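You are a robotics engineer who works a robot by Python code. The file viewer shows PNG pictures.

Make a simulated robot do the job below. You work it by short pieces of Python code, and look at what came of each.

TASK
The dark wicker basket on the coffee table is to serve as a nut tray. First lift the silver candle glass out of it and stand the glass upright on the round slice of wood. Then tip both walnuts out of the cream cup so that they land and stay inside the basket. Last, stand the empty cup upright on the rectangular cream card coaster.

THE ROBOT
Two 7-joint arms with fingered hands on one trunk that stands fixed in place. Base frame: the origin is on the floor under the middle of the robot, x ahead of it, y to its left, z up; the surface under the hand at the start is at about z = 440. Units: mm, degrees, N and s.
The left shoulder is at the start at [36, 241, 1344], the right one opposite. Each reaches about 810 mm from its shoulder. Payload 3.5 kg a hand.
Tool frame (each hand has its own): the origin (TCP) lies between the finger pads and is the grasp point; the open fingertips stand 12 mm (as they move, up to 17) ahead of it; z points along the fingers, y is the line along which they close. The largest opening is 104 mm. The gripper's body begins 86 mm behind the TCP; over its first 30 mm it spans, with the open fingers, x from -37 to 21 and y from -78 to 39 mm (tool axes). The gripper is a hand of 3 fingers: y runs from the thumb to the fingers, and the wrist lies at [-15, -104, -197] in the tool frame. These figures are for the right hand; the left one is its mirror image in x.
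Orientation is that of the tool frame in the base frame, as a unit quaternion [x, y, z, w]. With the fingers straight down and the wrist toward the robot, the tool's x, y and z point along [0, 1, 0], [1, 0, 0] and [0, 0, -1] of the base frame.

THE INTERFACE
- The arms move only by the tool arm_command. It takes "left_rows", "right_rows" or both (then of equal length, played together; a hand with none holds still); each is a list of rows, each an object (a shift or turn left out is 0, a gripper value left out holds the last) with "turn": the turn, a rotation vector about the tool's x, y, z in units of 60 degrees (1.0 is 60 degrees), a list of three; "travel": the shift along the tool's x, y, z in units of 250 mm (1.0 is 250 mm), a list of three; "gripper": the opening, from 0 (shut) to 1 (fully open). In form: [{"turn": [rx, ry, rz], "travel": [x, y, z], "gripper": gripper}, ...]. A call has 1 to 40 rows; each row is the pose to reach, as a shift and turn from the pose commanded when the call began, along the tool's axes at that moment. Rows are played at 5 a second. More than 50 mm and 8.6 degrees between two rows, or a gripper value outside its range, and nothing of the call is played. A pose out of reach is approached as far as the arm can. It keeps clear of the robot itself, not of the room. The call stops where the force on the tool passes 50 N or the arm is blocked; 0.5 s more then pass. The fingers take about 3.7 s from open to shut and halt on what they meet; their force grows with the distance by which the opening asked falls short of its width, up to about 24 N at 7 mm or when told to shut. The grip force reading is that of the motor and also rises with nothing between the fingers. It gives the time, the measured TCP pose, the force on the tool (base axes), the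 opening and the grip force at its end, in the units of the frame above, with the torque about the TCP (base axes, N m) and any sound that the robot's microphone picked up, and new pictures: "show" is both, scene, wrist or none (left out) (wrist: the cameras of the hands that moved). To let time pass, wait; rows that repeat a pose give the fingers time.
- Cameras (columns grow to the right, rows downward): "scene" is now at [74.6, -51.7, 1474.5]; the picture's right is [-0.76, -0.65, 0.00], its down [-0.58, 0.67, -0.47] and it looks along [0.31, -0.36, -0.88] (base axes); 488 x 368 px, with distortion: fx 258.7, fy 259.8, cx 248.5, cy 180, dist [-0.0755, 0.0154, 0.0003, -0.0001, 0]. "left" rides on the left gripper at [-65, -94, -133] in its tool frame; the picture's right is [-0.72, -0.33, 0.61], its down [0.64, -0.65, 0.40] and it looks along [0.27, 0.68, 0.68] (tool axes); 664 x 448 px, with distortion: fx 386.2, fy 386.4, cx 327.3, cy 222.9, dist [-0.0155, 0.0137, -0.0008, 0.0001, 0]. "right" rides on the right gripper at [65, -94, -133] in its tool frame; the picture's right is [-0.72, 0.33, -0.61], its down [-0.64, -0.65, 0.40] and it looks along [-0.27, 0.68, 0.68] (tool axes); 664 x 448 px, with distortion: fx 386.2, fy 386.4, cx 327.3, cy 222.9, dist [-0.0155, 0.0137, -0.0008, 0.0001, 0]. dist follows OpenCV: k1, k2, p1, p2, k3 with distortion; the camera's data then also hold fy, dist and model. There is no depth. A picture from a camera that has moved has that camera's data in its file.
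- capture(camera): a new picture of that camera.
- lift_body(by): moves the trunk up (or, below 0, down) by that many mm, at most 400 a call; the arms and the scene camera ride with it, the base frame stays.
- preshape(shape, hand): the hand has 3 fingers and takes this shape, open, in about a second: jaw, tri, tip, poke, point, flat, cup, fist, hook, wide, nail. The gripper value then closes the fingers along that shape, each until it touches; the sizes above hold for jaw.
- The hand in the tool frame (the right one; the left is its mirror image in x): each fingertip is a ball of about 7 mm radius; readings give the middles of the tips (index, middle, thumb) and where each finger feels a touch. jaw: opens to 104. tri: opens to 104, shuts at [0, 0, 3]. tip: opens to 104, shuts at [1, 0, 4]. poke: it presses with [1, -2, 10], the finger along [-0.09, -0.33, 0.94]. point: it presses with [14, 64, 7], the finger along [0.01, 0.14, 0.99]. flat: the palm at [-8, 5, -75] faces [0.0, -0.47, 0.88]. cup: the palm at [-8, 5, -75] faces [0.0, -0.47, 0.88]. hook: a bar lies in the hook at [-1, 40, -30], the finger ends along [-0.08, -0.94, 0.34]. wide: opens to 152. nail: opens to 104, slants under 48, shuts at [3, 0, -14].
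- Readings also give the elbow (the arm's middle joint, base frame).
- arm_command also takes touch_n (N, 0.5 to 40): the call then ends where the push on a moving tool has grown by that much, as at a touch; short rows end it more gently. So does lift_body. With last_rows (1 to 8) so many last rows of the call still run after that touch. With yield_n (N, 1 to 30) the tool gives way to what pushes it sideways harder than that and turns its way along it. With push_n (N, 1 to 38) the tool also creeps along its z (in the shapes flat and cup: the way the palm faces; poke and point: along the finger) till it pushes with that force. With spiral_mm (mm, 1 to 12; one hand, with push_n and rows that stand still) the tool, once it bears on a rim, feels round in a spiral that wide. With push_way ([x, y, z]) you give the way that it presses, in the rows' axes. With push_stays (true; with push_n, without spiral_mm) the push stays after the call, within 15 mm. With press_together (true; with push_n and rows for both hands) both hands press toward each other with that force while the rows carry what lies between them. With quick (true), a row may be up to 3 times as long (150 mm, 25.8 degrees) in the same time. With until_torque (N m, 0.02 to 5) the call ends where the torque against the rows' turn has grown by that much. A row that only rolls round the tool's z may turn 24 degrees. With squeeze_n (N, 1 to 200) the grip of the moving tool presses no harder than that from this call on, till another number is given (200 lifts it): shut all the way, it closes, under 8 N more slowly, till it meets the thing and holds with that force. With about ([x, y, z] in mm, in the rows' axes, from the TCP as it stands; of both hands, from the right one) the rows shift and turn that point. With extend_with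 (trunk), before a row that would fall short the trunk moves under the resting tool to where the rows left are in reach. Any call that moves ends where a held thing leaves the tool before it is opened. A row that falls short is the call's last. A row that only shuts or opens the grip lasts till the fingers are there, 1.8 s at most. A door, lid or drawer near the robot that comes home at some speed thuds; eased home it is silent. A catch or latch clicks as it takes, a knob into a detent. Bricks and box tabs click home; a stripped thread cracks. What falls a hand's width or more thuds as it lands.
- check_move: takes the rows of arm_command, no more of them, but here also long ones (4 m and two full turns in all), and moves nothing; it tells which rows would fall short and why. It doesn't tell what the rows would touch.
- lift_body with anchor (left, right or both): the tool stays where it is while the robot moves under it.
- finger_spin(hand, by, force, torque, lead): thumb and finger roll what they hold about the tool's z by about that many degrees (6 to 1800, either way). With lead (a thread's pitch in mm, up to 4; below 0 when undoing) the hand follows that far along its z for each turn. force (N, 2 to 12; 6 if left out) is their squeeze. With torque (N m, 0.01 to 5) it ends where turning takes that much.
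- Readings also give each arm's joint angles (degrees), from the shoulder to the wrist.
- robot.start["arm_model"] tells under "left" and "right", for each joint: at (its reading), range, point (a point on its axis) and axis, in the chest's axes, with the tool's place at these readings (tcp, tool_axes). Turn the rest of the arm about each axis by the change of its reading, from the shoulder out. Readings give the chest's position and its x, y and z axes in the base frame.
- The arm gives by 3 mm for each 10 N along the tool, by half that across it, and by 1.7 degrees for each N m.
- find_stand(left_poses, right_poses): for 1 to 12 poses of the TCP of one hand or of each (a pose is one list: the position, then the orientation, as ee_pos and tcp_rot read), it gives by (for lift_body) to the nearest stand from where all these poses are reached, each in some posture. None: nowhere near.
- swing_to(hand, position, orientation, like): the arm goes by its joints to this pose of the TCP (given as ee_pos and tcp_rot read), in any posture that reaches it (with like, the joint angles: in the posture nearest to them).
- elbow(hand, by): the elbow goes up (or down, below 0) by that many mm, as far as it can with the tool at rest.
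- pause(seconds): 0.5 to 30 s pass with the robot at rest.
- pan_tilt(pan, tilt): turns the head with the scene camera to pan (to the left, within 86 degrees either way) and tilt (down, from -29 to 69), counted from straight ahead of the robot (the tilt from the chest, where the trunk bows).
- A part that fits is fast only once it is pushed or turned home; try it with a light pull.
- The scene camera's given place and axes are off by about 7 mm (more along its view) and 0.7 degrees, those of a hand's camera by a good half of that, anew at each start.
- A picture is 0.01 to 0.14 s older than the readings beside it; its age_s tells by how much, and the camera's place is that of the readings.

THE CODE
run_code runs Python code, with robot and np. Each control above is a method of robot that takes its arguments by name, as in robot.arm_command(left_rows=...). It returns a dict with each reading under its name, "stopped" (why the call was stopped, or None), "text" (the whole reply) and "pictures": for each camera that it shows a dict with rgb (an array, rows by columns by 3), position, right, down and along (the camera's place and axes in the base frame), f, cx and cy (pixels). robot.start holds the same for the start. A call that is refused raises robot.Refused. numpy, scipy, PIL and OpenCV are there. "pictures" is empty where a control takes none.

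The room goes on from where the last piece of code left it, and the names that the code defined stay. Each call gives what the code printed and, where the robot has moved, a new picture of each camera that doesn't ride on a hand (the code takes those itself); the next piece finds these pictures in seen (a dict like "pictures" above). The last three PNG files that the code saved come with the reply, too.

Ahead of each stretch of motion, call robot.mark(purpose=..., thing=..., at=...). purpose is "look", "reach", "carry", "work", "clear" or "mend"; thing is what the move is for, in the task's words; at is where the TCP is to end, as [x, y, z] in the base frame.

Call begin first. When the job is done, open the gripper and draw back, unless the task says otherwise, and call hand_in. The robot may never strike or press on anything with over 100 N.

Request:
begin()

```text
The code runs in /workdir/runs/start0.
time: 0.0
left_ee_pos: [281.4, -33.2, 873.6]
left_tcp_rot: [0.707, 0.707, 0.0, 0.0]
left_contact_force: [0.3, -0.1, -0.9]
left_ft_torque: [0.02, -0.02, -0.02]
left_grip_width: 103.6
left_finger_force: 0.0
left_shape: jaw
left_fingertips: [[-6.0, 58.2, 2.9], [11.4, 59.5, 3.6], [-0.2, -58.8, 2.5]]
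left_joint angles: [21.4, 8.8, -81.5, 104.1, -16.6, -92.6, 80.4]
left_elbow: [136.8, 259.1, 1062.6]
right_ee_pos: [334.0, -363.0, 869.4]
right_tcp_rot: [0.706, 0.708, 0.0, -0.001]
right_contact_force: [0.0, -0.6, 0.0]
right_ft_torque: [0.03, 0.04, 0.01]
right_grip_width: 103.6
right_finger_force: 0.2
right_shape: jaw
right_fingertips: [[5.8, 57.4, 3.5], [-11.4, 59.0, 3.7], [0.1, -59.2, 2.8]]
right_joint angles: [-23.3, 44.9, -4.0, 114.0, 21.4, -45.7, 27.6]
right_elbow: [-32.0, -450.7, 1137.6]
trunk travel left (down, up): [-439.0, 315.0]
chest position: [15.9, 0.4, 1344.2]
chest axes: [[0.9991, 0.0, -0.0434], [0.0, 1.0, 0.0], [0.0434, 0.0, 0.9991]]
head pan, tilt: [-49.3, 62.0]
at 0 s; pictures: scene
```

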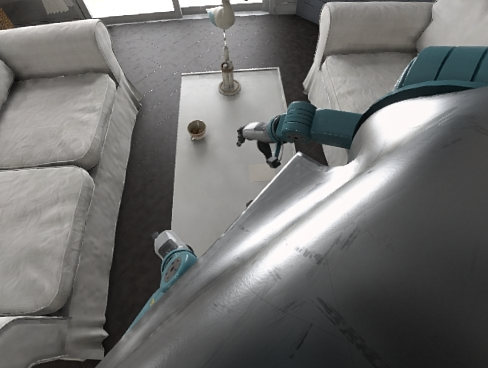

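```python
from PIL import Image
import json
print(robot.start.keys())
print(robot.start['arm_model'])
def save(p,name,s=1):
    im=Image.fromarray(np.asarray(p['rgb']).astype(np.uint8))
    if s!=1: im=im.resize((int(im.width*s),int(im.height*s)),Image.LANCZOS)
    im.save(name)
P0={}
for c in ['scene','left','right']:
    r=robot.capture(camera=c)
    p=r['pictures'][c]; P0[c]=p
    print(c,{k:v for k,v in p.items() if k!='rgb'})
    save(p,f'{c}0.png',2 if c=='scene' else 1.5)
```

```text
dict_keys(['stopped', 'text', 'time', 'left_ee_pos', 'left_tcp_rot', 'left_contact_force', 'left_ft_torque', 'left_grip_width', 'left_finger_force', 'left_shape', 'left_fingertips', 'left_joint angles', 'left_elbow', 'right_ee_pos', 'right_tcp_rot', 'right_contact_force', 'right_ft_torque', 'right_grip_width', 'right_finger_force', 'right_shape', 'right_fingertips', 'right_joint angles', 'right_elbow', 'trunk travel left (down, up)', 'chest position', 'chest axes', 'head pan, tilt', 'pictures', 'arm_model'])
{'left': {'at': [21.38, 8.77, -81.46, 104.07, -16.62, -92.57, 80.41], 'range': [[-66.0, 170.0], [-23.0, 147.0], [-147.0, 147.0], [2.0, 144.0], [-164.0, 164.0], [-115.0, 115.0], [-172.0, 172.0]], 'point': [[20.0, 173.5, 0.0], [20.0, 240.5, 0.0], [52.6, 254.3, -83.3], [134.2, 258.4, -280.0], [154.5, 168.1, -293.8], [173.4, -18.4, -267.3], [208.3, -18.4, -309.7]], 'axis': [[0.0, -1.0, 0.0], [0.9312, 0.0, 0.3645], [-0.3602, -0.1524, 0.9203], [-0.9126, -0.1467, -0.3815], [-0.0998, 0.9851, -0.1402], [-0.7611, -0.1663, -0.6269], [-0.6357, -0.0002, 0.7719]], 'slides': [False, False, False, False, False, False, False], 'tcp': [286.2, -33.5, -459.8], 'tool_axes': [[0.0002, 1.0, 0.0003], [0.9991, -0.0002, 0.0432], [0.0432, 0.0003, -0.9991]]}, 'right': {'at': [-23.26, 44.93, -3.99, 113.99, 21.41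, -45.67, 27.58], 'range': [[-66.0, 170.0], [-23.0, 147.0], [-147.0, 147.0], [2.0, 144.0], [-164.0, 164.0], [-115.0, 115.0], [-172.0, 172.0]], 'point': [[20.0, -173.5, 0.0], [20.0, -240.5, 0.0], [-5.3, -304.4, -58.9], [-38.5, -452.1, -208.8], [47.7, -440.5, -243.2], [224.4, -377.6, -269.1], [259.4, -377.6, -311.5]], 'axis': [[0.0, -1.0, 0.0], [-0.9187, 0.0, 0.3948], [-0.2796, -0.7062, -0.6505], [0.3421, -0.7063, 0.6198], [0.9333, 0.3321, -0.1367], [0.3584, -0.8858, 0.2948], [0.6356, 0.0003, -0.772]], 'slides': [False, False, False, False, False, False, False], 'tcp': [337.2, -362.5, -461.6], 'tool_axes': [[-0.0011, 1.0, -0.0006], [0.9991, 0.0011, 0.0431], [0.0431, -0.0005, -0.9991]]}}
scene {'position': array([  74.6,  -51.7, 1474.5]), 'right': array([-0.7583, -0.6519,  0.    ]), 'down': array([-0.5756,  0.6696, -0.4694]), 'along': array([ 0.306, -0.356, -0.883]), 'f': 258.7, 'cx': 248.5, 'cy': 180.0, 'fy': 259.8, 'dist': array([-0.0755,  0.0154,  0.0003, -0.0001,  0.    ]), 'model': 'radial', 'age_s': 0.047}
left {'position': array([ 187.2,  -99.2, 1006.2]), 'right': array([-0.3259, -0.7187, -0.6143]), 'down': array([-0.6535,  0.6408, -0.403 ]), 'along': array([ 0.6832,  0.2701, -0.6785]), 'f': 386.2, 'cx': 327.3, 'cy': 222.9, 'fy': 386.4, 'dist': array([-0.0155,  0.0137, -0.0008,  0.0001,  0.    ]), 'model': 'radial', 'age_s': 0.028}
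right {'position': array([ 236.4, -297.4, 1002.6]), 'right': array([ 0.3273, -0.7188,  0.6134]), 'down': array([-0.652 , -0.6417, -0.4041]), 'along': array([ 0.6841, -0.2677, -0.6785]), 'f': 386.2, 'cx': 327.3, 'cy': 222.9, 'fy': 386.4, 'dist': array([-0.0155,  0.0137, -0.0008,  0.0001,  0.    ]), 'model': 'radial', 'age_s': 0.025}
at 0 s; pictures: scene0.png, left0.png, right0.png
```

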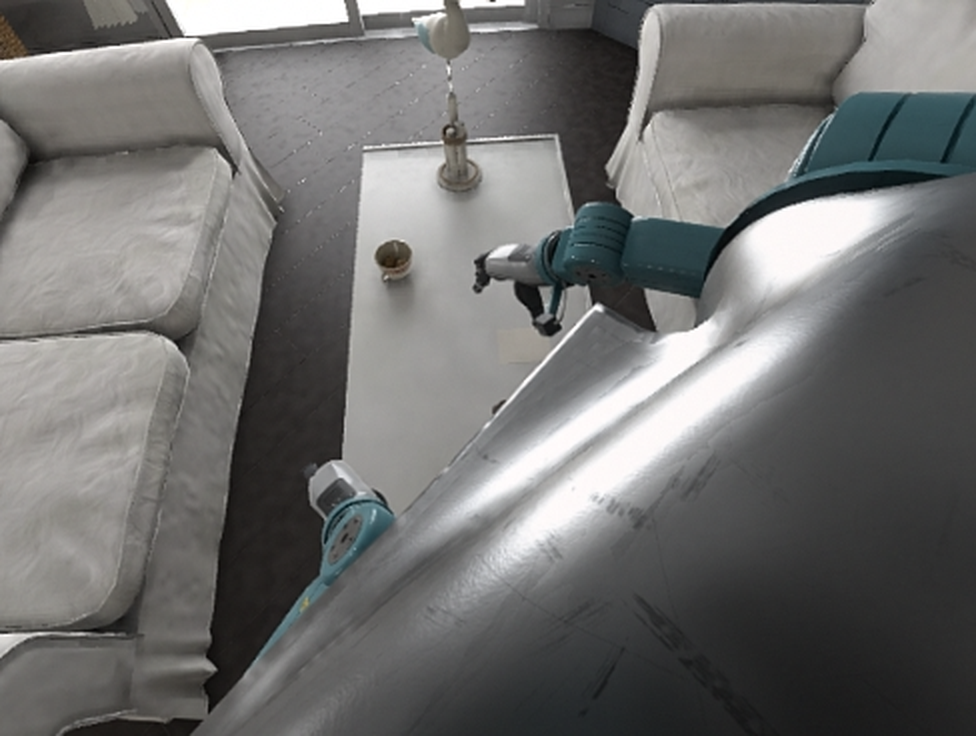

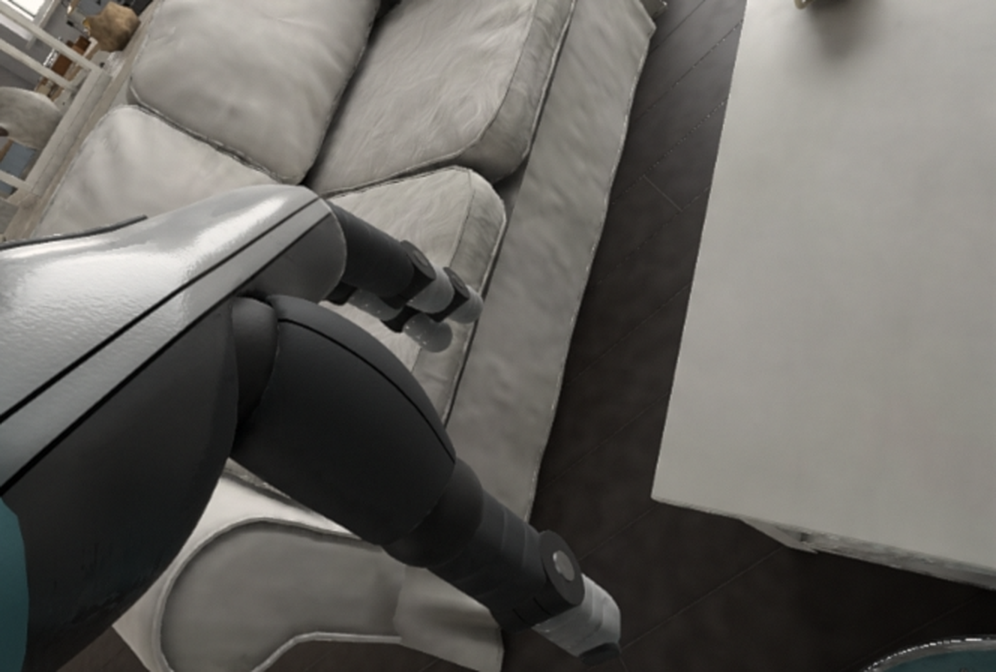

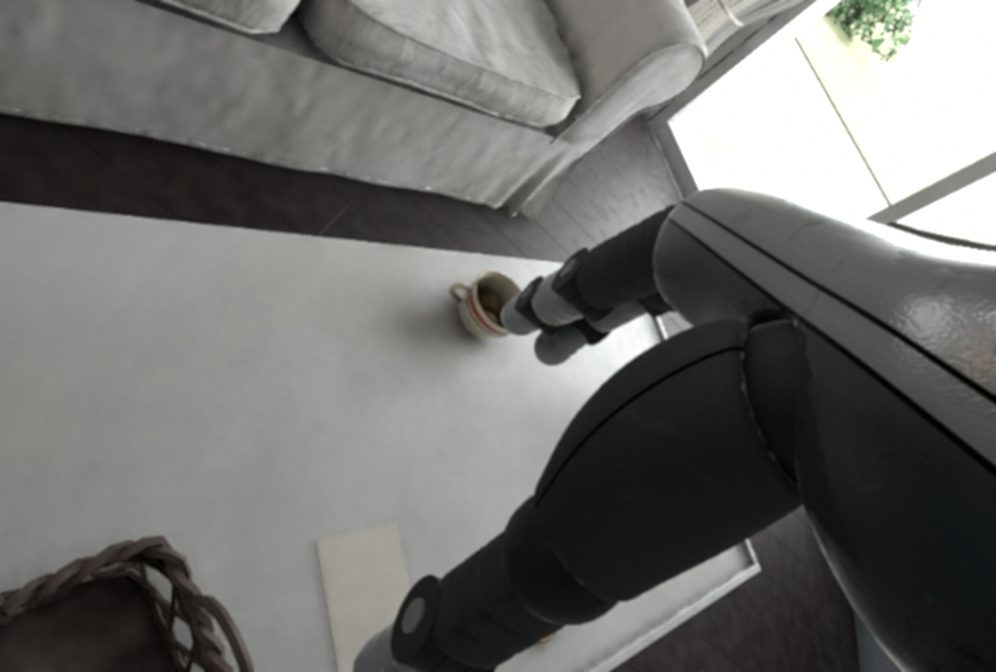

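```python
import cv2
from scipy.spatial.transform import Rotation as Rot
np.set_printoptions(precision=3,suppress=True,linewidth=160)
def K(p): return np.array([[p['f'],0,p['cx']],[0,p.get('fy',p['f']),p['cy']],[0,0,1]])
def CR(p): return np.array([p['right'],p['down'],p['along']],float).T
def ray(p,u,v):
    n=cv2.undistortPoints(np.array([[[u,v]]],float),K(p),np.array(p['dist'],float))[0,0]
    d=CR(p)@np.array([n[0],n[1],1]); return np.array(p['position'],float),d/np.linalg.norm(d)
def onz(p,u,v,z=440):
    o,d=ray(p,u,v); return o+d*(z-o[2])/d[2]
def proj(p,X):
    X=np.atleast_2d(np.array(X,float)); Xc=(X-np.array(p['position']))@CR(p)
    return cv2.projectPoints(Xc,np.zeros(3),np.zeros(3),K(p),np.array(p['dist'],float))[0][:,0]
def tri(obs):
    A=np.zeros((3,3));b=np.zeros(3)
    for p,u,v in obs:
        o,d=ray(p,u,v); M=np.eye(3)-np.outer(d,d);A+=M;b+=M@o
    X=np.linalg.solve(A,b)
    return X,[np.linalg.norm(np.cross(X-ray(p,u,v)[0],ray(p,u,v)[1])) for p,u,v in obs]
def crop(p,box,name,s=6):
    im=Image.fromarray(np.asarray(p['rgb']).astype(np.uint8)).crop(box)
    im=im.resize((im.width*s,im.height*s),Image.BICUBIC); im.save(name)
S=P0['scene'];R=P0['right'];L=P0['left']
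print('cup',tri([(S,196.5,127.5),(R,497/1.5,300/1.5)]))
for uv in [(181.5,74),(278,68),(172,225),(249,165),(249,181),(229,88),(249,203)]: print(uv,onz(S,*uv))
for uv in [(317,541),(397,524),(335,672),(160,540),(0,600),(250,672),(760,567),(545,640)]: print(uv,onz(R,uv[0]/1.5,uv[1]/1.5))
for uv in [(652,497),(996,570),(745,0)]: print(uv,onz(L,uv[0]/1.5,uv[1]/1.5))
crop(S,(160,60,300,230),'c1.png',6)
crop(R,(280,160,380,250),'c2.png',8)
```

```text
cup (array([ 748.35 , -468.904,  549.554]), [np.float64(5.601624211129684), np.float64(5.60162421112981)])
(181.5, 74) [1194.73  -746.805  440.   ]
(278, 68) [  792.52  -1158.157   440.   ]
(172, 225) [537.322 -99.499 440.   ]
(249, 165) [ 482.865 -530.257  440.   ]
(249, 181) [ 428.066 -466.388  440.   ]
(229, 88) [ 898.706 -841.482  440.   ]
(249, 203) [ 358.294 -385.075  440.   ]
(317, 541) [ 432.936 -454.127  440.   ]
(397, 524) [ 493.956 -520.62   440.   ]
(335, 672) [ 347.513 -531.093  440.   ]
(160, 540) [ 362.555 -337.641  440.   ]
(0, 600) [ 279.168 -277.909  440.   ]
(250, 672) [ 315.642 -462.157  440.   ]
(760, 567) [  817.519 -1170.49    440.   ]
(545, 640) [ 485.209 -752.117  440.   ]
(652, 497) [427.319  47.865 440.   ]
(996, 570) [ 241.038 -138.792  440.   ]
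(745, 0) [ 913.287 -428.888  440.   ]
at 0 s; pictures: c1.png, c2.png
```

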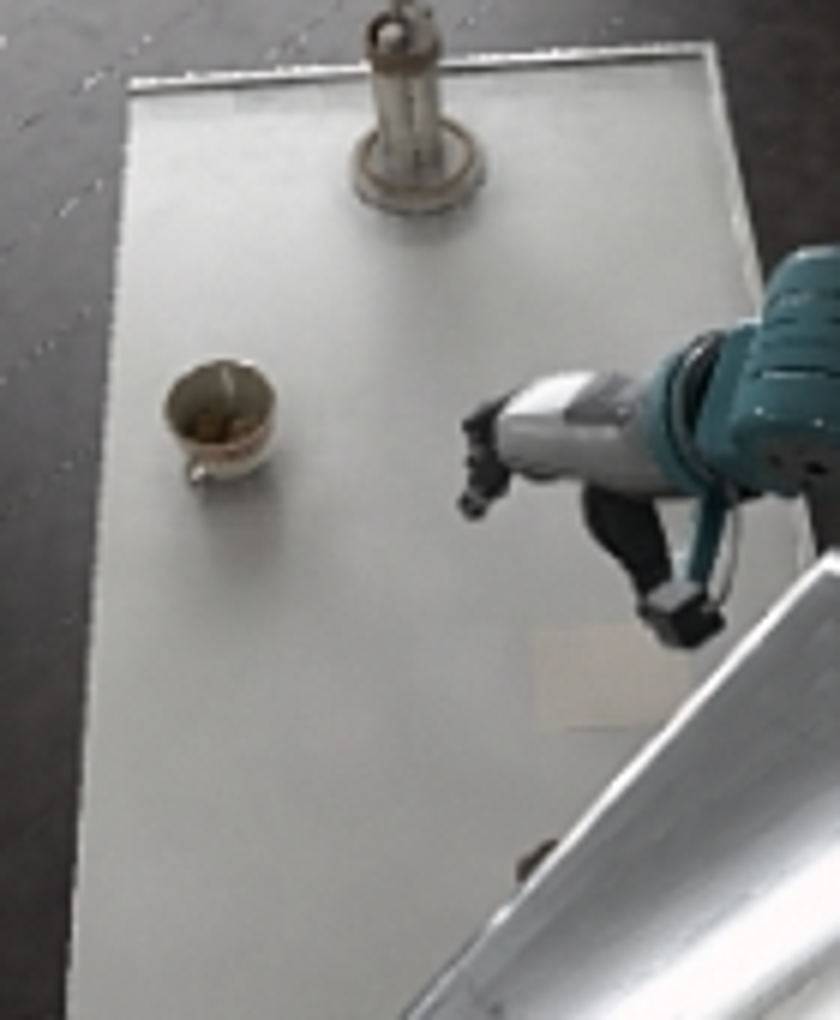

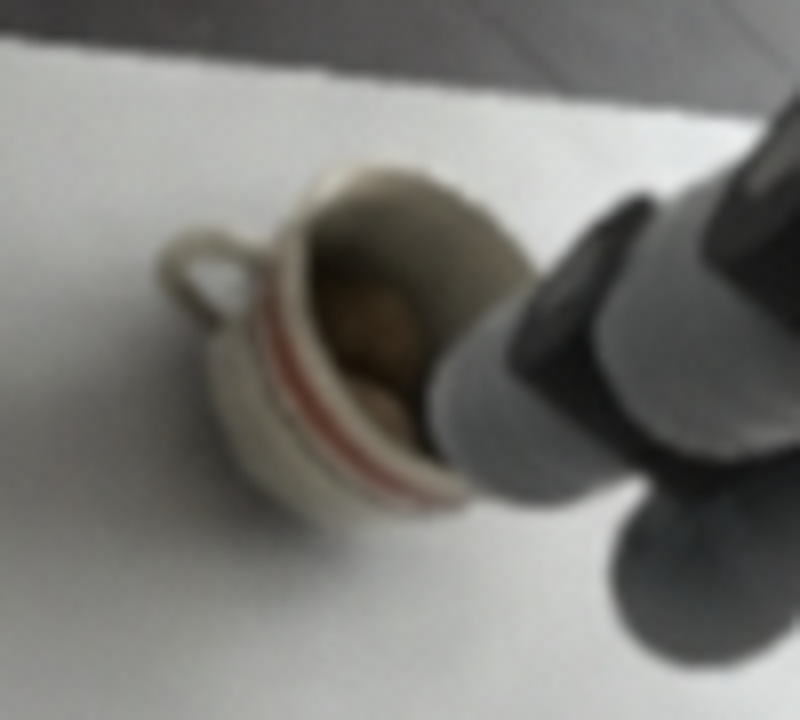

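```python
def Rm(q): return Rot.from_quat(q).as_matrix()
def Q(M): return Rot.from_matrix(M).as_quat().tolist()
def Rz(a): return Rot.from_euler('z',a,degrees=True).as_matrix()
def Ry(a): return Rot.from_euler('y',a,degrees=True).as_matrix()
def Rx(a): return Rot.from_euler('x',a,degrees=True).as_matrix()
DOWN=np.array([[0,1,0],[1,0,0],[0,0,-1]],float).T
SIDE=np.array([[0,0,1],[0,-1,0],[1,0,0]],float).T
def side(yaw,pitch): return Rz(yaw)@Ry(pitch)@SIDE
def pose(p,M): return list(map(float,p))+Q(M)
for nm,ps in [('cup side30',[pose([780,-490,485],side(0,30))]),('cup side45',[pose([780,-490,485],side(0,45))]),('cup side45 -20',[pose([780,-490,485],side(-20,45))]),('cup top',[pose([780,-490,485],DOWN)]),('basket top',[pose([270,-380,490],DOWN)]),('basket top-60',[pose([270,-380,490],Rz(-60)@DOWN)]),('wood',[pose([430,-720,500],Rz(-60)@DOWN)])]:
    r=robot.find_stand(right_poses=ps); print(nm,r['text'])
```

```text
cup side30 by: None
cup side45 by: None
cup side45 -20 by: None
cup top by: None
basket top by: -300.0
basket top-60 by: -300.0
wood by: -400.0
at 0 s; pictures: scene
```

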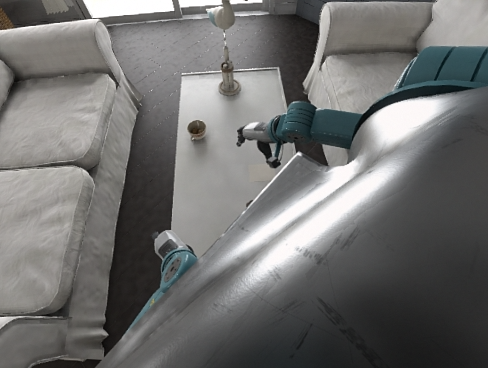

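```python
crop(L,(500,0,600,60),'c1.png',8)
for z in (500,510,520,530):
    print(z,onz(S,160+221/6-.5,60+403/6-.5,z),onz(R,280+432/8-.5,160+325/8-.5,z))
print('handle',tri([(S,160+196/6-.5,60+478/6-.5),(R,280+170/8-.5,160+262/8-.5),(L,533,3)]))
for yaw in (-40,-20,0,20):
    for pit in (15,30,45):
        r=robot.find_stand(right_poses=[pose([760,-475,495],side(yaw,pit))]); print(yaw,pit,r['text'])
```

```text
500 [ 792.198 -500.587  500.   ] [ 803.648 -485.568  500.   ]
510 [ 784.834 -495.981  510.   ] [ 792.362 -481.824  510.   ]
520 [ 777.47  -491.375  520.   ] [ 781.075 -478.08   520.   ]
530 [ 770.106 -486.768  530.   ] [ 769.789 -474.336  530.   ]
handle (array([ 753.703, -420.853,  503.991]), [np.float64(14.007144534825354), np.float64(2.201102218193709), np.float64(12.054964263228214)])
-40 15 by: None
-40 30 by: None
-40 45 by: None
-20 15 by: None
-20 30 by: None
-20 45 by: None
0 15 by: None
0 30 by: None
0 45 by: None
20 15 by: None
20 30 by: None
20 45 by: -400.0
at 0 s; pictures: scene, c1.png
```

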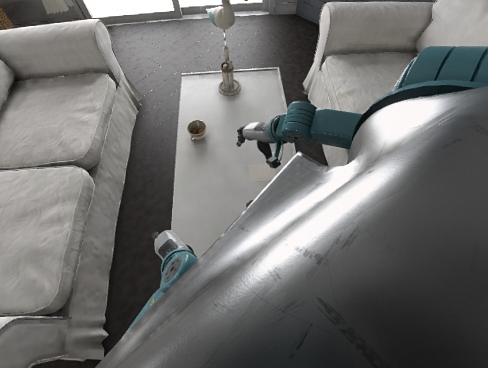

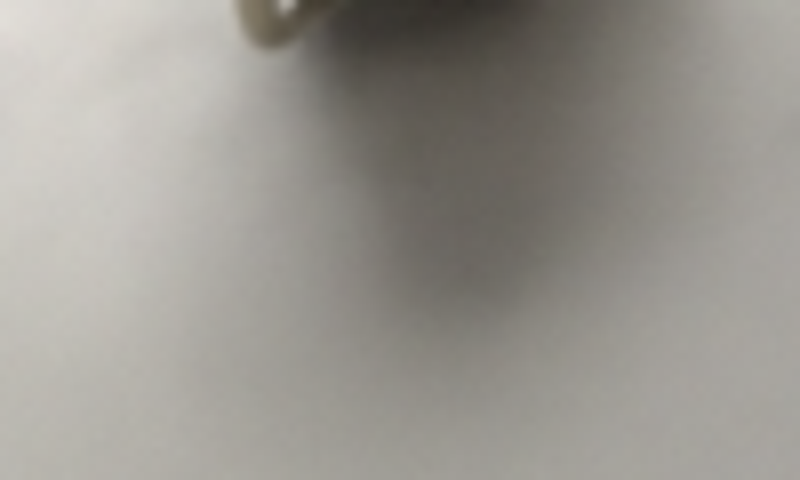

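```python
robot.mark(purpose="reach",thing="silver candle glass",at=[334,-363,650])
r=robot.lift_body(by=-220); print(r['text']); last=r
def caps(cs=('scene','right')):
    out={}
    for c in cs:
        out[c]=robot.capture(camera=c)['pictures'][c]
    return out
P1=caps(('scene','right','left'))
save(P1['scene'],'s.png',2);save(P1['right'],'r.png',1.5);save(P1['left'],'l.png',1)
```

```text
time: 3.1
left_ee_pos: [267.5, -34.5, 629.7]
left_tcp_rot: [0.707, 0.706, -0.038, -0.038]
left_contact_force: [0.0, 0.0, 0.6]
left_ft_torque: [0.02, 0.0, 0.01]
left_grip_width: 103.6
left_finger_force: 0.1
left_shape: jaw
left_fingertips: [[-6.0, 58.2, 2.9], [11.4, 59.5, 3.6], [-0.2, -58.8, 2.5]]
left_joint angles: [22.0, 8.8, -82.4, 106.2, -19.2, -94.5, 80.5]
left_elbow: [149.0, 260.7, 823.3]
right_ee_pos: [332.6, -362.0, 650.6]
right_tcp_rot: [0.706, 0.708, 0.001, 0.0]
right_contact_force: [0.4, 0.1, 0.2]
right_ft_torque: [0.02, -0.03, 0.04]
right_grip_width: 103.6
right_finger_force: 0.1
right_shape: jaw
right_fingertips: [[5.8, 57.4, 3.5], [-11.4, 59.0, 3.7], [0.1, -59.2, 2.8]]
right_joint angles: [-28.6, 40.0, 5.6, 121.6, 20.1, -43.3, 23.3]
right_elbow: [-33.8, -436.4, 927.3]
trunk travel left (down, up): [-219.0, 535.0]
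chest position: [72.3, -0.6, 1123.7]
chest axes: [[0.9793, 0.0, -0.2023], [0.0, 1.0, 0.0], [0.2023, 0.0, 0.9793]]
head pan, tilt: [-49.3, 62.0]
the left hand was carried 14.0 mm aside
at 3 s; pictures: scene, s.png, r.png, l.png
```

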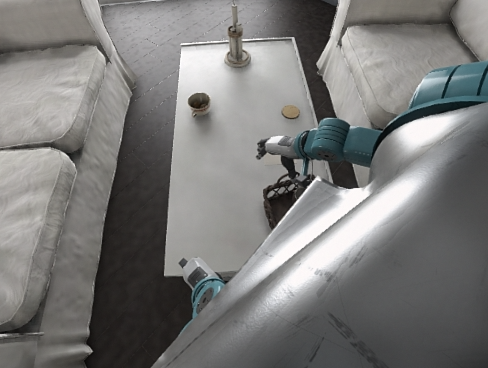

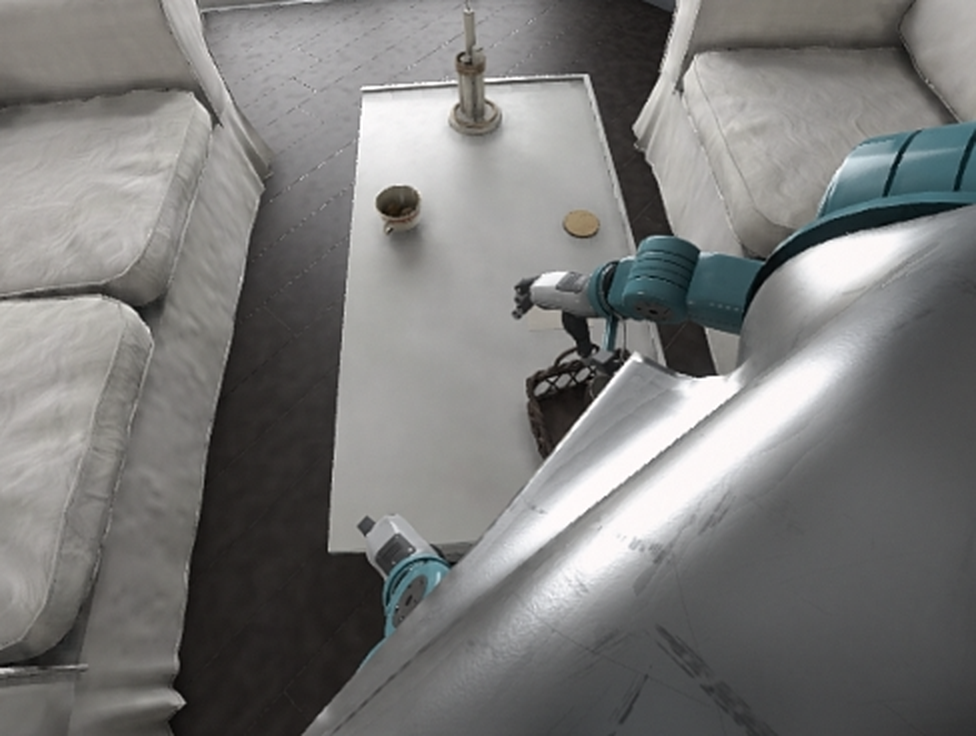

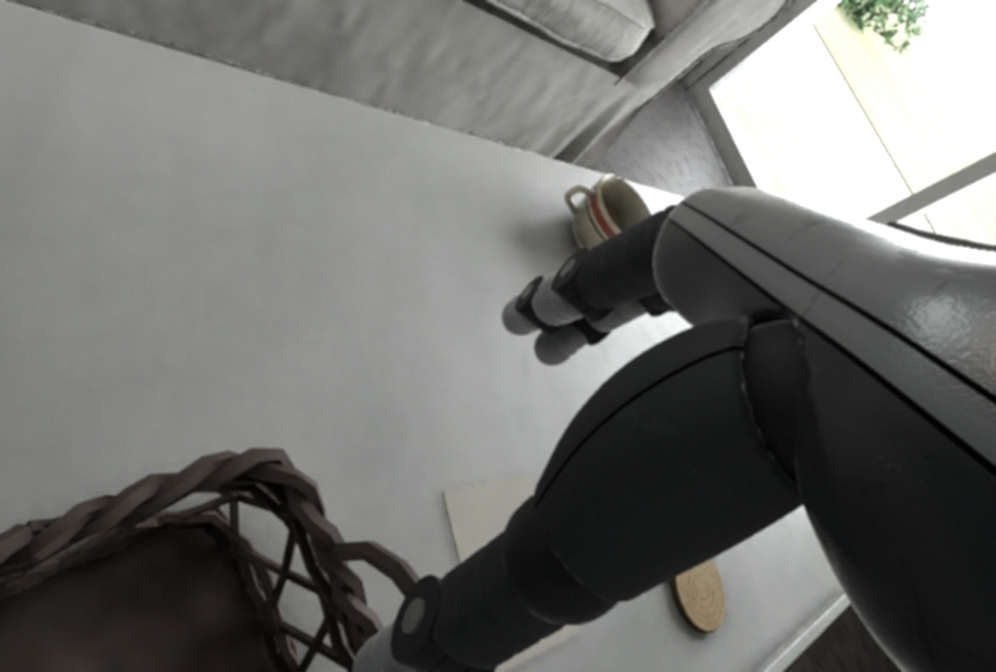

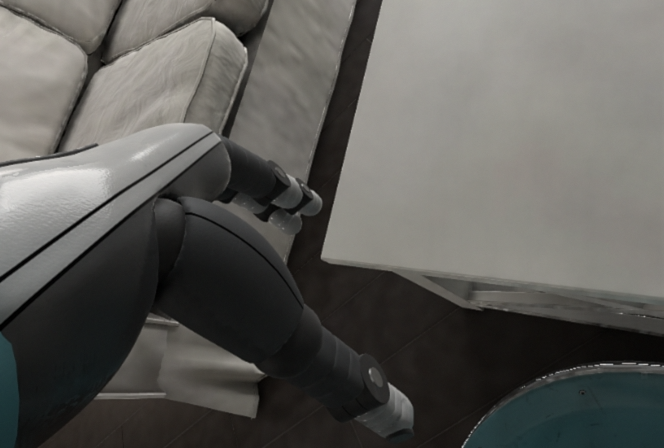

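```python
robot.mark(purpose="look",thing="silver candle glass in the basket",at=[333,-362,650])
r=robot.pan_tilt(pan=-15,tilt=60); last=r
P2=caps(('scene',)); S2=P2['scene']
print({k:v for k,v in S2.items() if k!='rgb'})
save(S2,'s.png',2)
```

```text
{'position': array([ 172.2,  -18.4, 1252.4]), 'right': array([-0.26 , -0.966,  0.   ]), 'down': array([-0.837,  0.225, -0.5  ]), 'along': array([ 0.482, -0.13 , -0.866]), 'f': 258.7, 'cx': 248.5, 'cy': 180.0, 'fy': 259.8, 'dist': array([-0.075,  0.015,  0.   , -0.   ,  0.   ]), 'model': 'radial', 'age_s': 0.035}
at 4 s; pictures: scene, s.png
```

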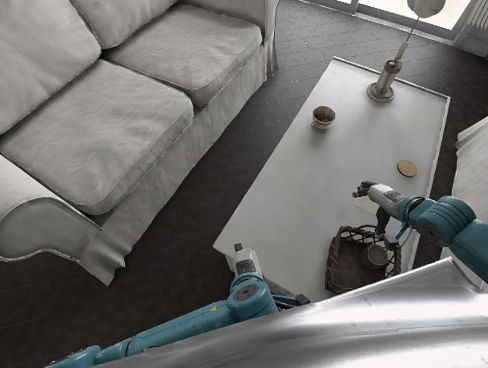

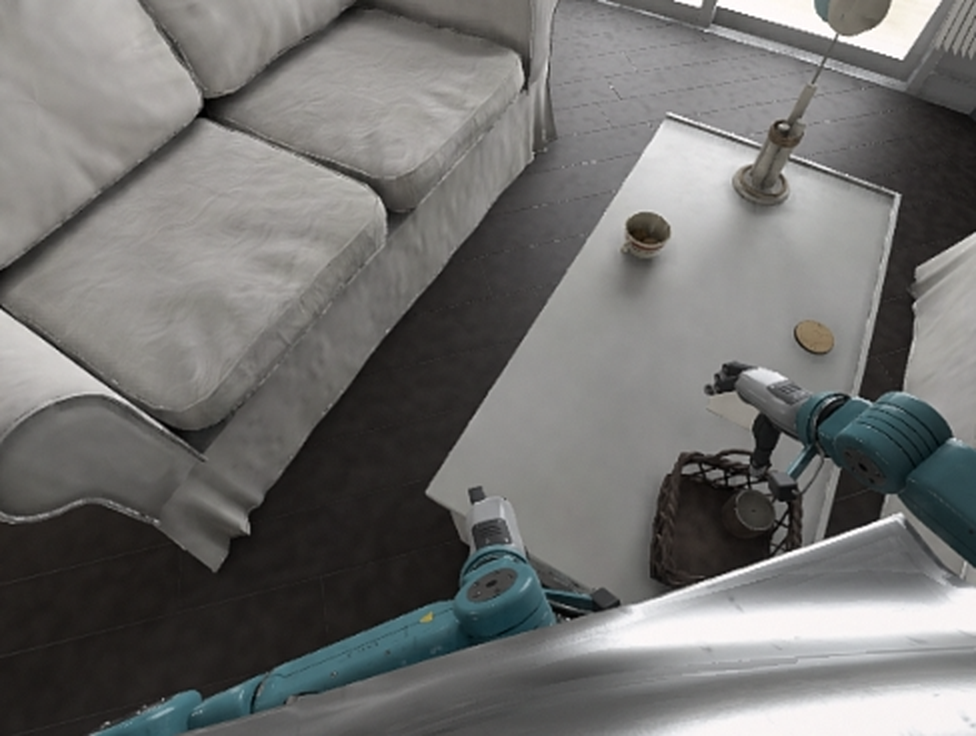

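```python
def avgcap(c,n=6):
    ps=[robot.capture(camera=c)['pictures'][c] for i in range(n)]
    p=dict(ps[-1]); p['rgb']=np.mean([np.asarray(q['rgb'],float) for q in ps],0); return p
from PIL import ImageDraw
def crop(p,box,name,s=6,gamma=1,pts=None,grid=True):
    a=np.asarray(p['rgb'],float)/255
    im=Image.fromarray((255*np.clip(a,0,1)**gamma).astype(np.uint8)).crop(box)
    im=im.resize((im.width*s,im.height*s),Image.BICUBIC); d=ImageDraw.Draw(im)
    f=lambda u,v:((u-box[0]+.5)*s,(v-box[1]+.5)*s)
    st=10 if s>=5 else 20 if s>=3 else 50
    if grid:
        for u in range(-(-box[0]//st)*st,box[2],st):
            x,_=f(u,0); d.line([x,0,x,8],fill='yellow'); d.text((x+2,8),str(u),fill='yellow')
        for v in range(-(-box[1]//st)*st,box[3],st):
            _,y=f(0,v); d.line([0,y,8,y],fill='yellow'); d.text((10,y-4),str(v),fill='yellow')
    if pts is not None:
        for X,col in pts:
            for u,v in proj(p,X):
                x,y=f(u,v); d.ellipse([x-1.2,y-1.2,x+1.2,y+1.2],fill=col)
    im.save(name)
S2=avgcap('scene'); R1=avgcap('right'); S1=P1['scene']
crop(S2,(315,210,415,310),'c1.png',10,0.6)
crop(S2,(300,95,350,140),'c2.png',16,0.8)
crop(R1,(360,100,450,185),'c3.png',10,0.8)
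```

```text
at 4 s; pictures: c1.png, c2.png, c3.png
```

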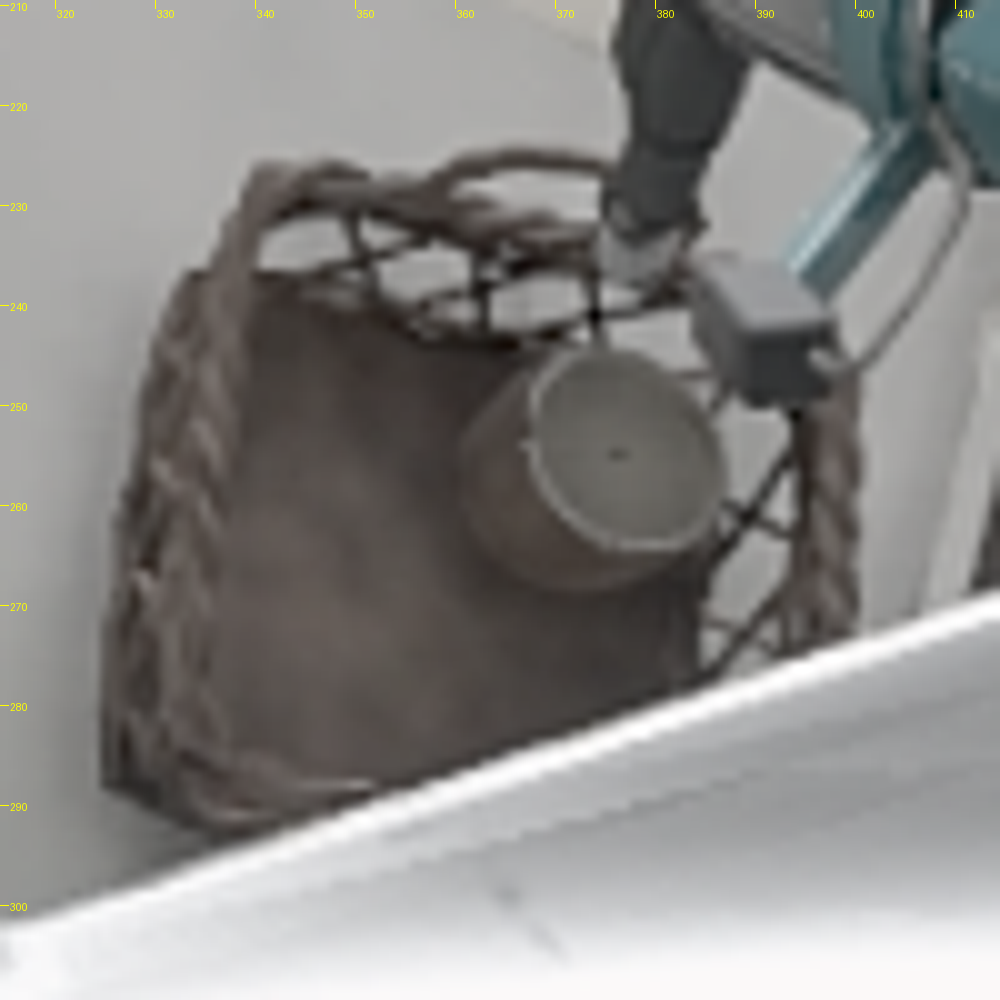

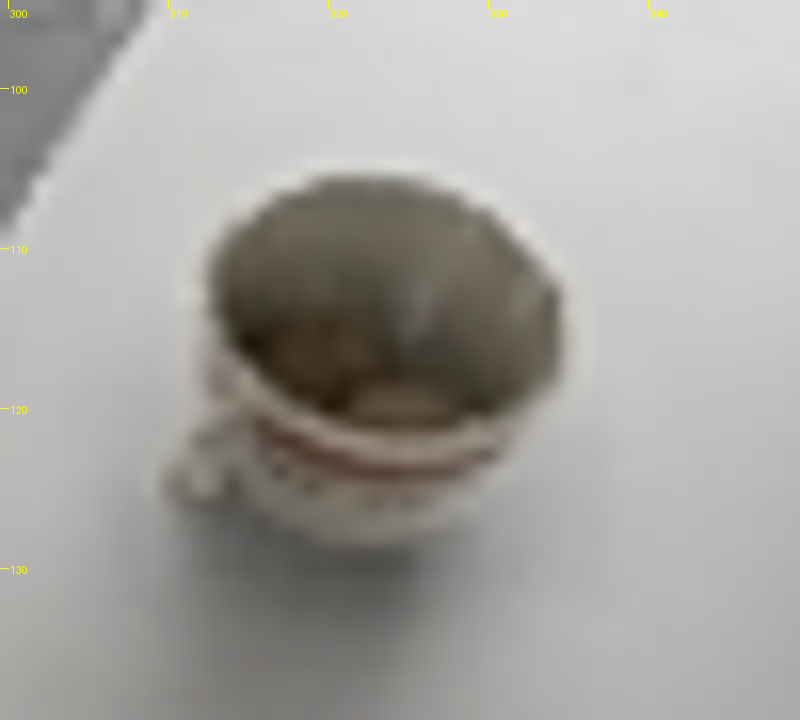

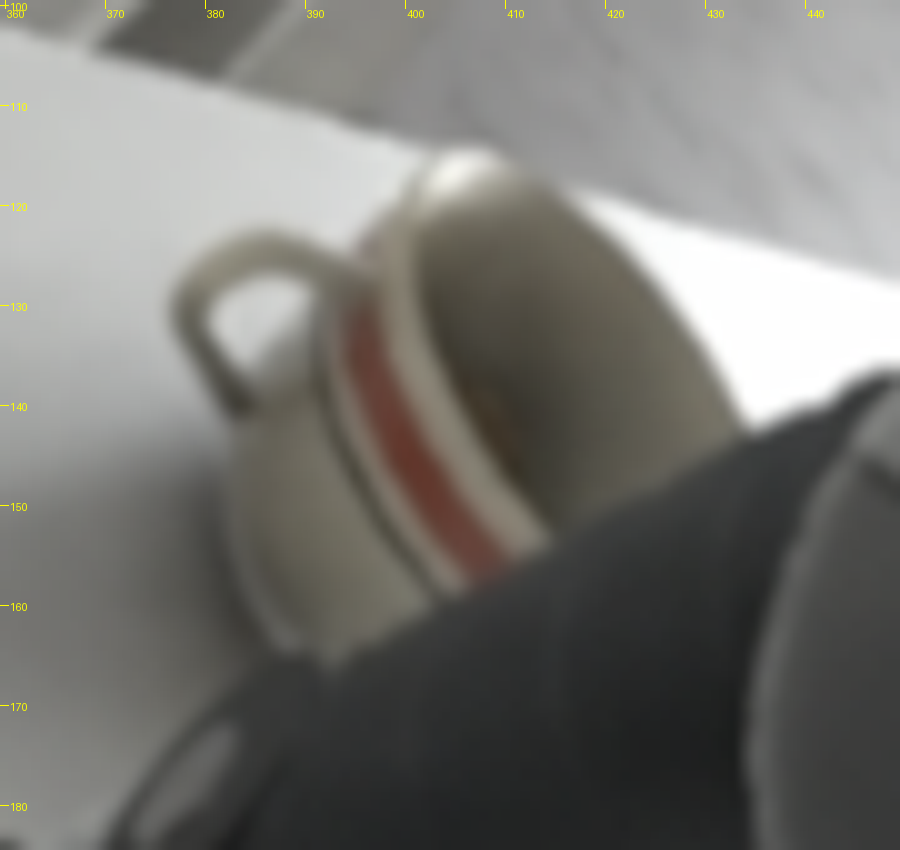

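```python
def circ(c,r,n=60): 
    t=np.linspace(0,2*np.pi,n,endpoint=False); return np.c_[c[0]+r*np.cos(t),c[1]+r*np.sin(t),np.full(n,c[2])]
def fitc(pts):
    pts=np.array(pts); A=np.c_[2*pts[:,:2],np.ones(len(pts))]; s=np.linalg.lstsq(A,(pts[:,:2]**2).sum(1),rcond=None)[0]
    return s[:2],np.sqrt(s[2]+s[0]**2+s[1]**2)
cv=lambda box,s,pts:[(box[0]+x/s-.5,box[1]+y/s-.5) for x,y in pts]
rim=cv((315,210),10,[(533,420),(550,372),(600,347),(660,360),(705,405),(724,470),(705,525),(650,547),(590,532),(548,485)])
bot=cv((315,210),10,[(460,460),(468,515),(505,565),(570,592),(630,585)])
for z in (500,510,520,530): print('rim',z,fitc([onz(S2,*q,z) for q in rim]))
for z in (445,450): print('bot',z,fitc([onz(S2,*q,z) for q in bot]))
print('coaster corner',tri([(R,317/1.5,541/1.5),(R1,443/1.5,492/1.5)]),onz(R1,443/1.5,492/1.5),onz(R,317/1.5,541/1.5),onz(S,249,181),onz(S1,264,164.5),onz(S2,353,203.5))
print('wood',onz(S1,290,111.3,448),onz(S2,406.5,167.7,448),onz(R1,700/1.5,590/1.5,448))
print('basket corner',tri([(R,160/1.5,540/1.5),(R1,281/1.5,451/1.5),(S2,341,226)]))
for nm,pp in dict(FL=(265,175),NL=(190,800),R1=(835,400),R2=(830,630),F=(560,245),handle=(530,158)).items():
    print(nm,[onz(S2,*cv((315,210),10,[pp])[0],z) for z in (500,515)])
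for nm,pp in dict(FL=(190,272),NL=(103,785),R1=(700,660),R2=(710,560),F=(500,345)).items():
    print('floor',nm,[onz(S2,*cv((315,210),10,[pp])[0],z) for z in (445,)])
crim=cv((300,95),16,[(205,280),(250,210),(360,172),(480,203),(562,295),(555,385),(500,422),(400,435),(300,410),(225,345)])
crimR=cv((360,100),10,[(415,200),(440,152),(490,150),(560,190),(640,265),(705,350),(748,428),(545,540),(480,450),(430,350),(410,270)])
for z in (495,505,515,525): print('cup',z,fitc([onz(S2,*q,z) for q in crim]),fitc([onz(R1,*q,z) for q in crimR]))
crop(R1,(0,280,300,448),'c1.png',4,0.6)
crop(R1,(280,300,500,448),'c2.png',5,1)
crop(S1,(250,95,330,235),'c3.png',7,0.7)
```

```text
rim 500 (array([ 250.58 , -432.252]), np.float64(29.206547152991778))
rim 510 (array([ 249.538, -426.751]), np.float64(28.818368695353165))
rim 520 (array([ 248.497, -421.251]), np.float64(28.430190237706707))
rim 530 (array([ 247.455, -415.751]), np.float64(28.042011780068687))
bot 445 (array([ 250.455, -436.341]), np.float64(33.16935132948864))
bot 450 (array([ 249.97 , -433.752]), np.float64(32.96394291154817))
coaster corner (array([ 432.018, -453.278,  442.794]), [np.float64(0.09072274678086165), np.float64(0.09072274678068742)]) [ 433.668 -454.491  440.   ] [ 432.936 -454.127  440.   ] [ 428.066 -466.388  440.   ] [ 427.635 -463.816  440.   ] [ 438.926 -467.608  440.   ]
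wood [ 504.631 -728.592  448.   ] [ 516.13  -732.472  448.   ] [ 508.764 -726.85   448.   ]
basket corner (array([ 335.929, -328.761,  570.408]), [np.float64(2.58535175293676), np.float64(4.024662904374145), np.float64(6.545404481065668)])
FL [array([ 356.987, -362.513,  500.   ]), array([ 353.303, -355.653,  515.   ])]
NL [array([ 196.654, -266.77 ,  500.   ]), array([ 196.166, -261.819,  515.   ])]
R1 [array([ 244.985, -500.155,  500.   ]), array([ 243.534, -490.551,  515.   ])]
R2 [array([ 186.251, -464.162,  500.   ]), array([ 185.971, -455.275,  515.   ])]
F [array([ 311.573, -441.426,  500.   ]), array([ 308.795, -432.993,  515.   ])]
handle [array([ 339.384, -445.549,  500.   ]), array([ 336.051, -437.033,  515.   ])]
floor FL [array([ 346.931, -349.994,  445.   ])]
floor NL [array([ 209.517, -261.624,  445.   ])]
floor R1 [array([ 191.07 , -452.738,  445.   ])]
floor R2 [array([ 217.04 , -470.565,  445.   ])]
floor F [array([ 297.16 , -437.493,  445.   ])]
cup 495 (array([ 812.448, -504.091]), np.float64(45.4948242086423)) (array([ 822.691, -491.291]), np.float64(46.15296216361872))
cup 505 (array([ 803.995, -497.678]), np.float64(44.894153173415695)) (array([ 802.364, -484.541]), np.float64(44.547083173939896))
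cup 515 (array([ 795.542, -491.266]), np.float64(44.29348213817165)) (array([ 782.037, -477.791]), np.float64(42.941204184262865))
cup 525 (array([ 787.089, -484.853]), np.float64(43.69281110293641)) (array([ 761.71 , -471.041]), np.float64(41.335325194581145))
at 4 s; pictures: c1.png, c2.png, c3.png
```

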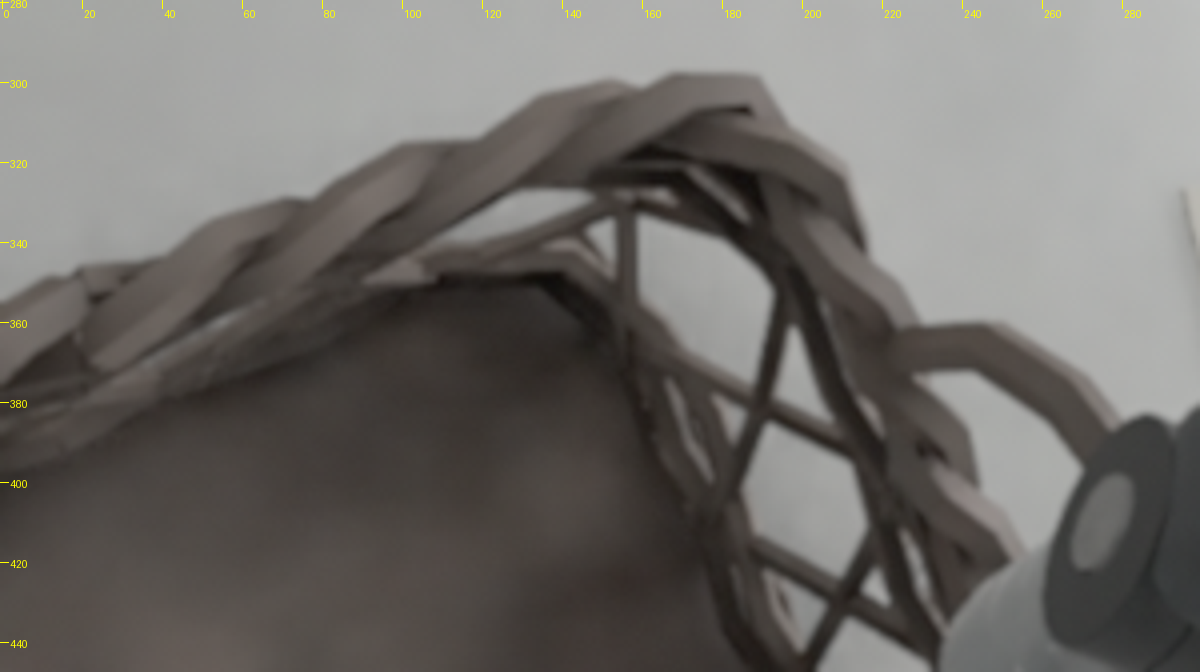

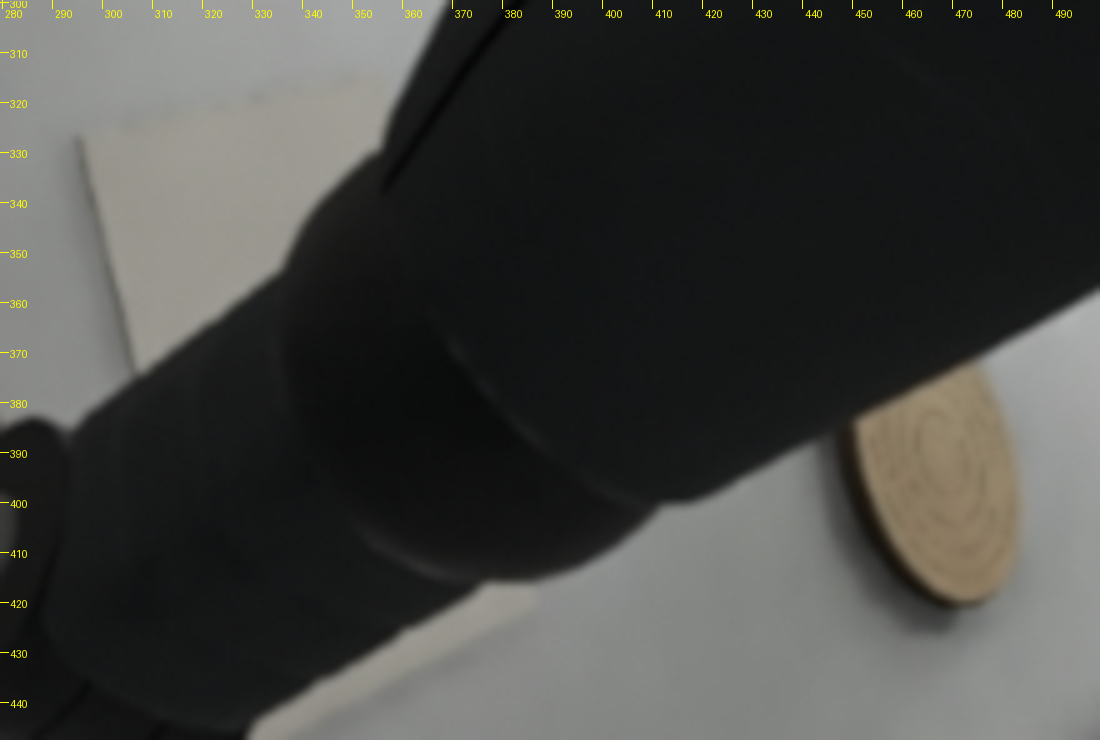

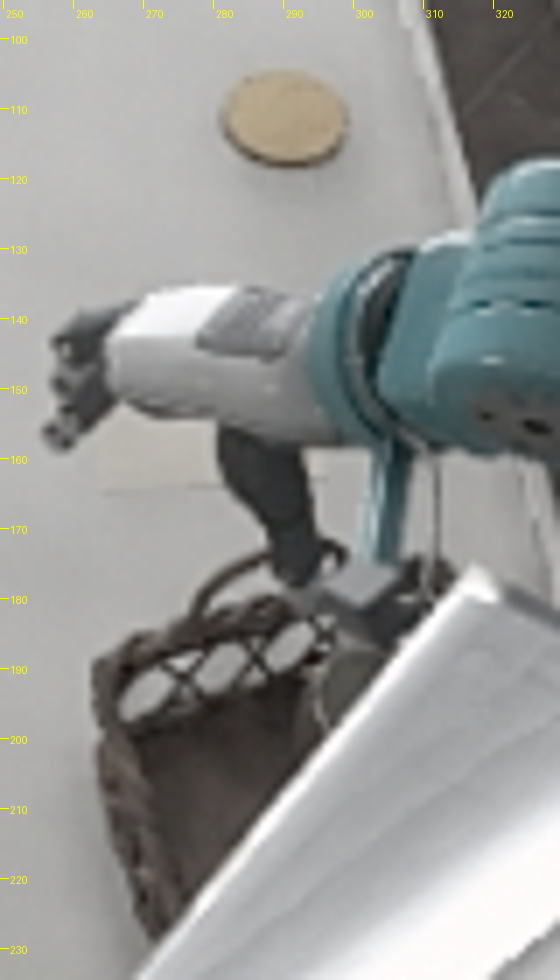

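```python
from scipy.optimize import least_squares
AM=robot.start['arm_model']
def chest_of(r): return np.array(r['chest position']),np.array(r['chest axes']).T
def rod(a,t):
    Kx=np.array([[0,-a[2],a[1]],[a[2],0,-a[0]],[-a[1],a[0],0]]); return np.eye(3)+np.sin(t)*Kx+(1-np.cos(t))*Kx@Kx
_AM={h:dict(at=np.array(m['at']),P=np.array(m['point']),A=np.array(m['axis'])/np.linalg.norm(m['axis'],axis=1)[:,None],tcp=np.array(m['tcp']),T=Rot.from_matrix(np.array(m['tool_axes']).T).as_matrix(),rng=np.array(m['range'])) for h,m in AM.items()}
def fk(h,q,ch):
    m=_AM[h]; M=ch[1].copy(); t=ch[0].copy(); pts=[];axs=[]
    for i in range(7):
        pts.append(M@m['P'][i]+t);axs.append(M@m['A'][i])
        Ri=rod(m['A'][i],np.radians(q[i]-m['at'][i]))
        t=t+M@(m['P'][i]-Ri@m['P'][i]); M=M@Ri
    return M@m['tcp']+t,M@m['T'],np.array(pts),np.array(axs)
for h in('left','right'):
    o=fk(h,last[h+'_joint angles'],chest_of(last)); print(o[0],last[h+'_ee_pos'],o[2][3],last[h+'_elbow'])
def ik(h,p,M,ch,q0,w=0.02,margin=3,qref=None):
    rng=_AM[h]['rng']; q0=np.clip(q0,rng[:,0]+margin+.01,rng[:,1]-margin-.01); qr=q0 if qref is None else np.array(qref)
    def f(q):
        a,B,_,_=fk(h,q,ch); return np.r_[a-p,200*Rot.from_matrix(B@M.T).as_rotvec(),w*(q-qr)]
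    def J(q):
        a,B,pts,axs=fk(h,q,ch); return np.r_[np.cross(axs,a-pts).T*np.pi/180,200*axs.T*np.pi/180,w*np.eye(7)]
    s=least_squares(f,q0,J,bounds=(rng[:,0]+margin,rng[:,1]-margin),max_nfev=60)
    return s.x,np.linalg.norm(s.fun[:6])
def chest_at(l):
    k=-l/220; return np.array([15.9+56.4*k,0,1344.2+l]),Ry(2.49+9.18*k)
q=np.array(last['right_joint angles'])
for l in(-340,-400,-439):
    print(l); q=np.array(last['right_joint angles'])
    for p,M in [([246,-422,610],Rz(15)@DOWN),([246,-422,480],Rz(15)@DOWN),([380,-570,580],Rz(-20)@DOWN),([509,-727,485],Rz(-50)@DOWN),([795,-482,490],side(0,45)),([795,-482,490],side(15,35)),([795,-482,490],side(-15,35))]:
        q,e=ik('right',np.array(p),M,chest_at(l),q); print(p,q.round(),round(e,1))
for yaw in(-20,-35,-50,-65): print('wood',yaw,robot.find_stand(right_poses=[pose([509,-727,485],Rz(yaw)@DOWN)])['text'])
for yaw in (-10,0,10,20,30):
    for pit in (25,35,45,60):
        r=robot.find_stand(right_poses=[pose([795,-482,492],side(yaw,pit))]); print(yaw,pit,r['text'])
```

```text
[267.103 -34.048 628.855] [266.9, -33.2, 629.1] [150.033 257.892 823.078] [148.5, 261.8, 823.0]
[ 332.218 -362.647  649.2  ] [332.0, -362.7, 649.1] [ -34.141 -436.69   925.94 ] [-33.6, -437.6, 926.3]
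-340
[246, -422, 610] [-63.  38.  42. 131.  72. -31. -28.] 0.0
[246, -422, 480] [-42.  37.  18. 107.  73. -23. -44.] 0.0
[380, -570, 580] [-19.  41.  34. 102.  47. -51.   5.] 0.0
[509, -727, 485] [ 53.  42.  10.  11.  28. -23.   2.] 21.0
[795, -482, 490] [ 65.  12.  13.  11. -69. -22. 143.] 75.2
[795, -482, 490] [ 62.  16.   2.  11. -85.  -9. 167.] 73.2
[795, -482, 490] [ 64.  10.  10.  11. -79. -30. 168.] 87.3
-400
[246, -422, 610] [-56.  24.  56. 139.  80. -51. -34.] 0.0
[246, -422, 480] [-42.  23.  35. 119.  72. -42. -48.] 0.0
[380, -570, 580] [-17.  38.  46. 112.  50. -63.   2.] 0.0
[509, -727, 485] [ 44.  43.  21.  36.  22. -43.   6.] 0.1
[795, -482, 490] [ 71.  15. -13.  11. -43. -28. 141.] 30.7
[795, -482, 490] [ 67.  19. -18.  11. -63.  -9. 166.] 26.6
[795, -482, 490] [ 70.  12. -13.  11. -57. -37. 167.] 44.2
-439
[246, -422, 610] [-51.  19.  67. 141.  88. -63. -37.] 5.3
[246, -422, 480] [-40.  15.  44. 126.  73. -53. -49.] 0.0
[380, -570, 580] [-16.  38.  53. 116.  53. -71.   2.] 0.0
[509, -727, 485] [ 38.  44.  25.  51.  23. -53.  10.] 0.0
[795, -482, 490] [ 76.  15. -13.  12. -40. -31. 136.] 4.0
[795, -482, 490] [ 66.  22. -15.  22. -34. -12. 134.] 0.0
[795, -482, 490] [ 74.  12. -18.  11. -51. -41. 165.] 18.2
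wood -20 by: None
wood -35 by: -200.0
wood -50 by: -200.0
wood -65 by: -200.0
-10 25 by: None
-10 35 by: None
-10 45 by: None
-10 60 by: None
0 25 by: None
0 35 by: None
0 45 by: None
0 60 by: None
10 25 by: None
10 35 by: None
10 45 by: None
10 60 by: None
20 25 by: None
20 35 by: None
20 45 by: None
20 60 by: None
30 25 by: None
30 35 by: None
30 45 by: None
30 60 by: None
at 4 s; pictures: scene
```

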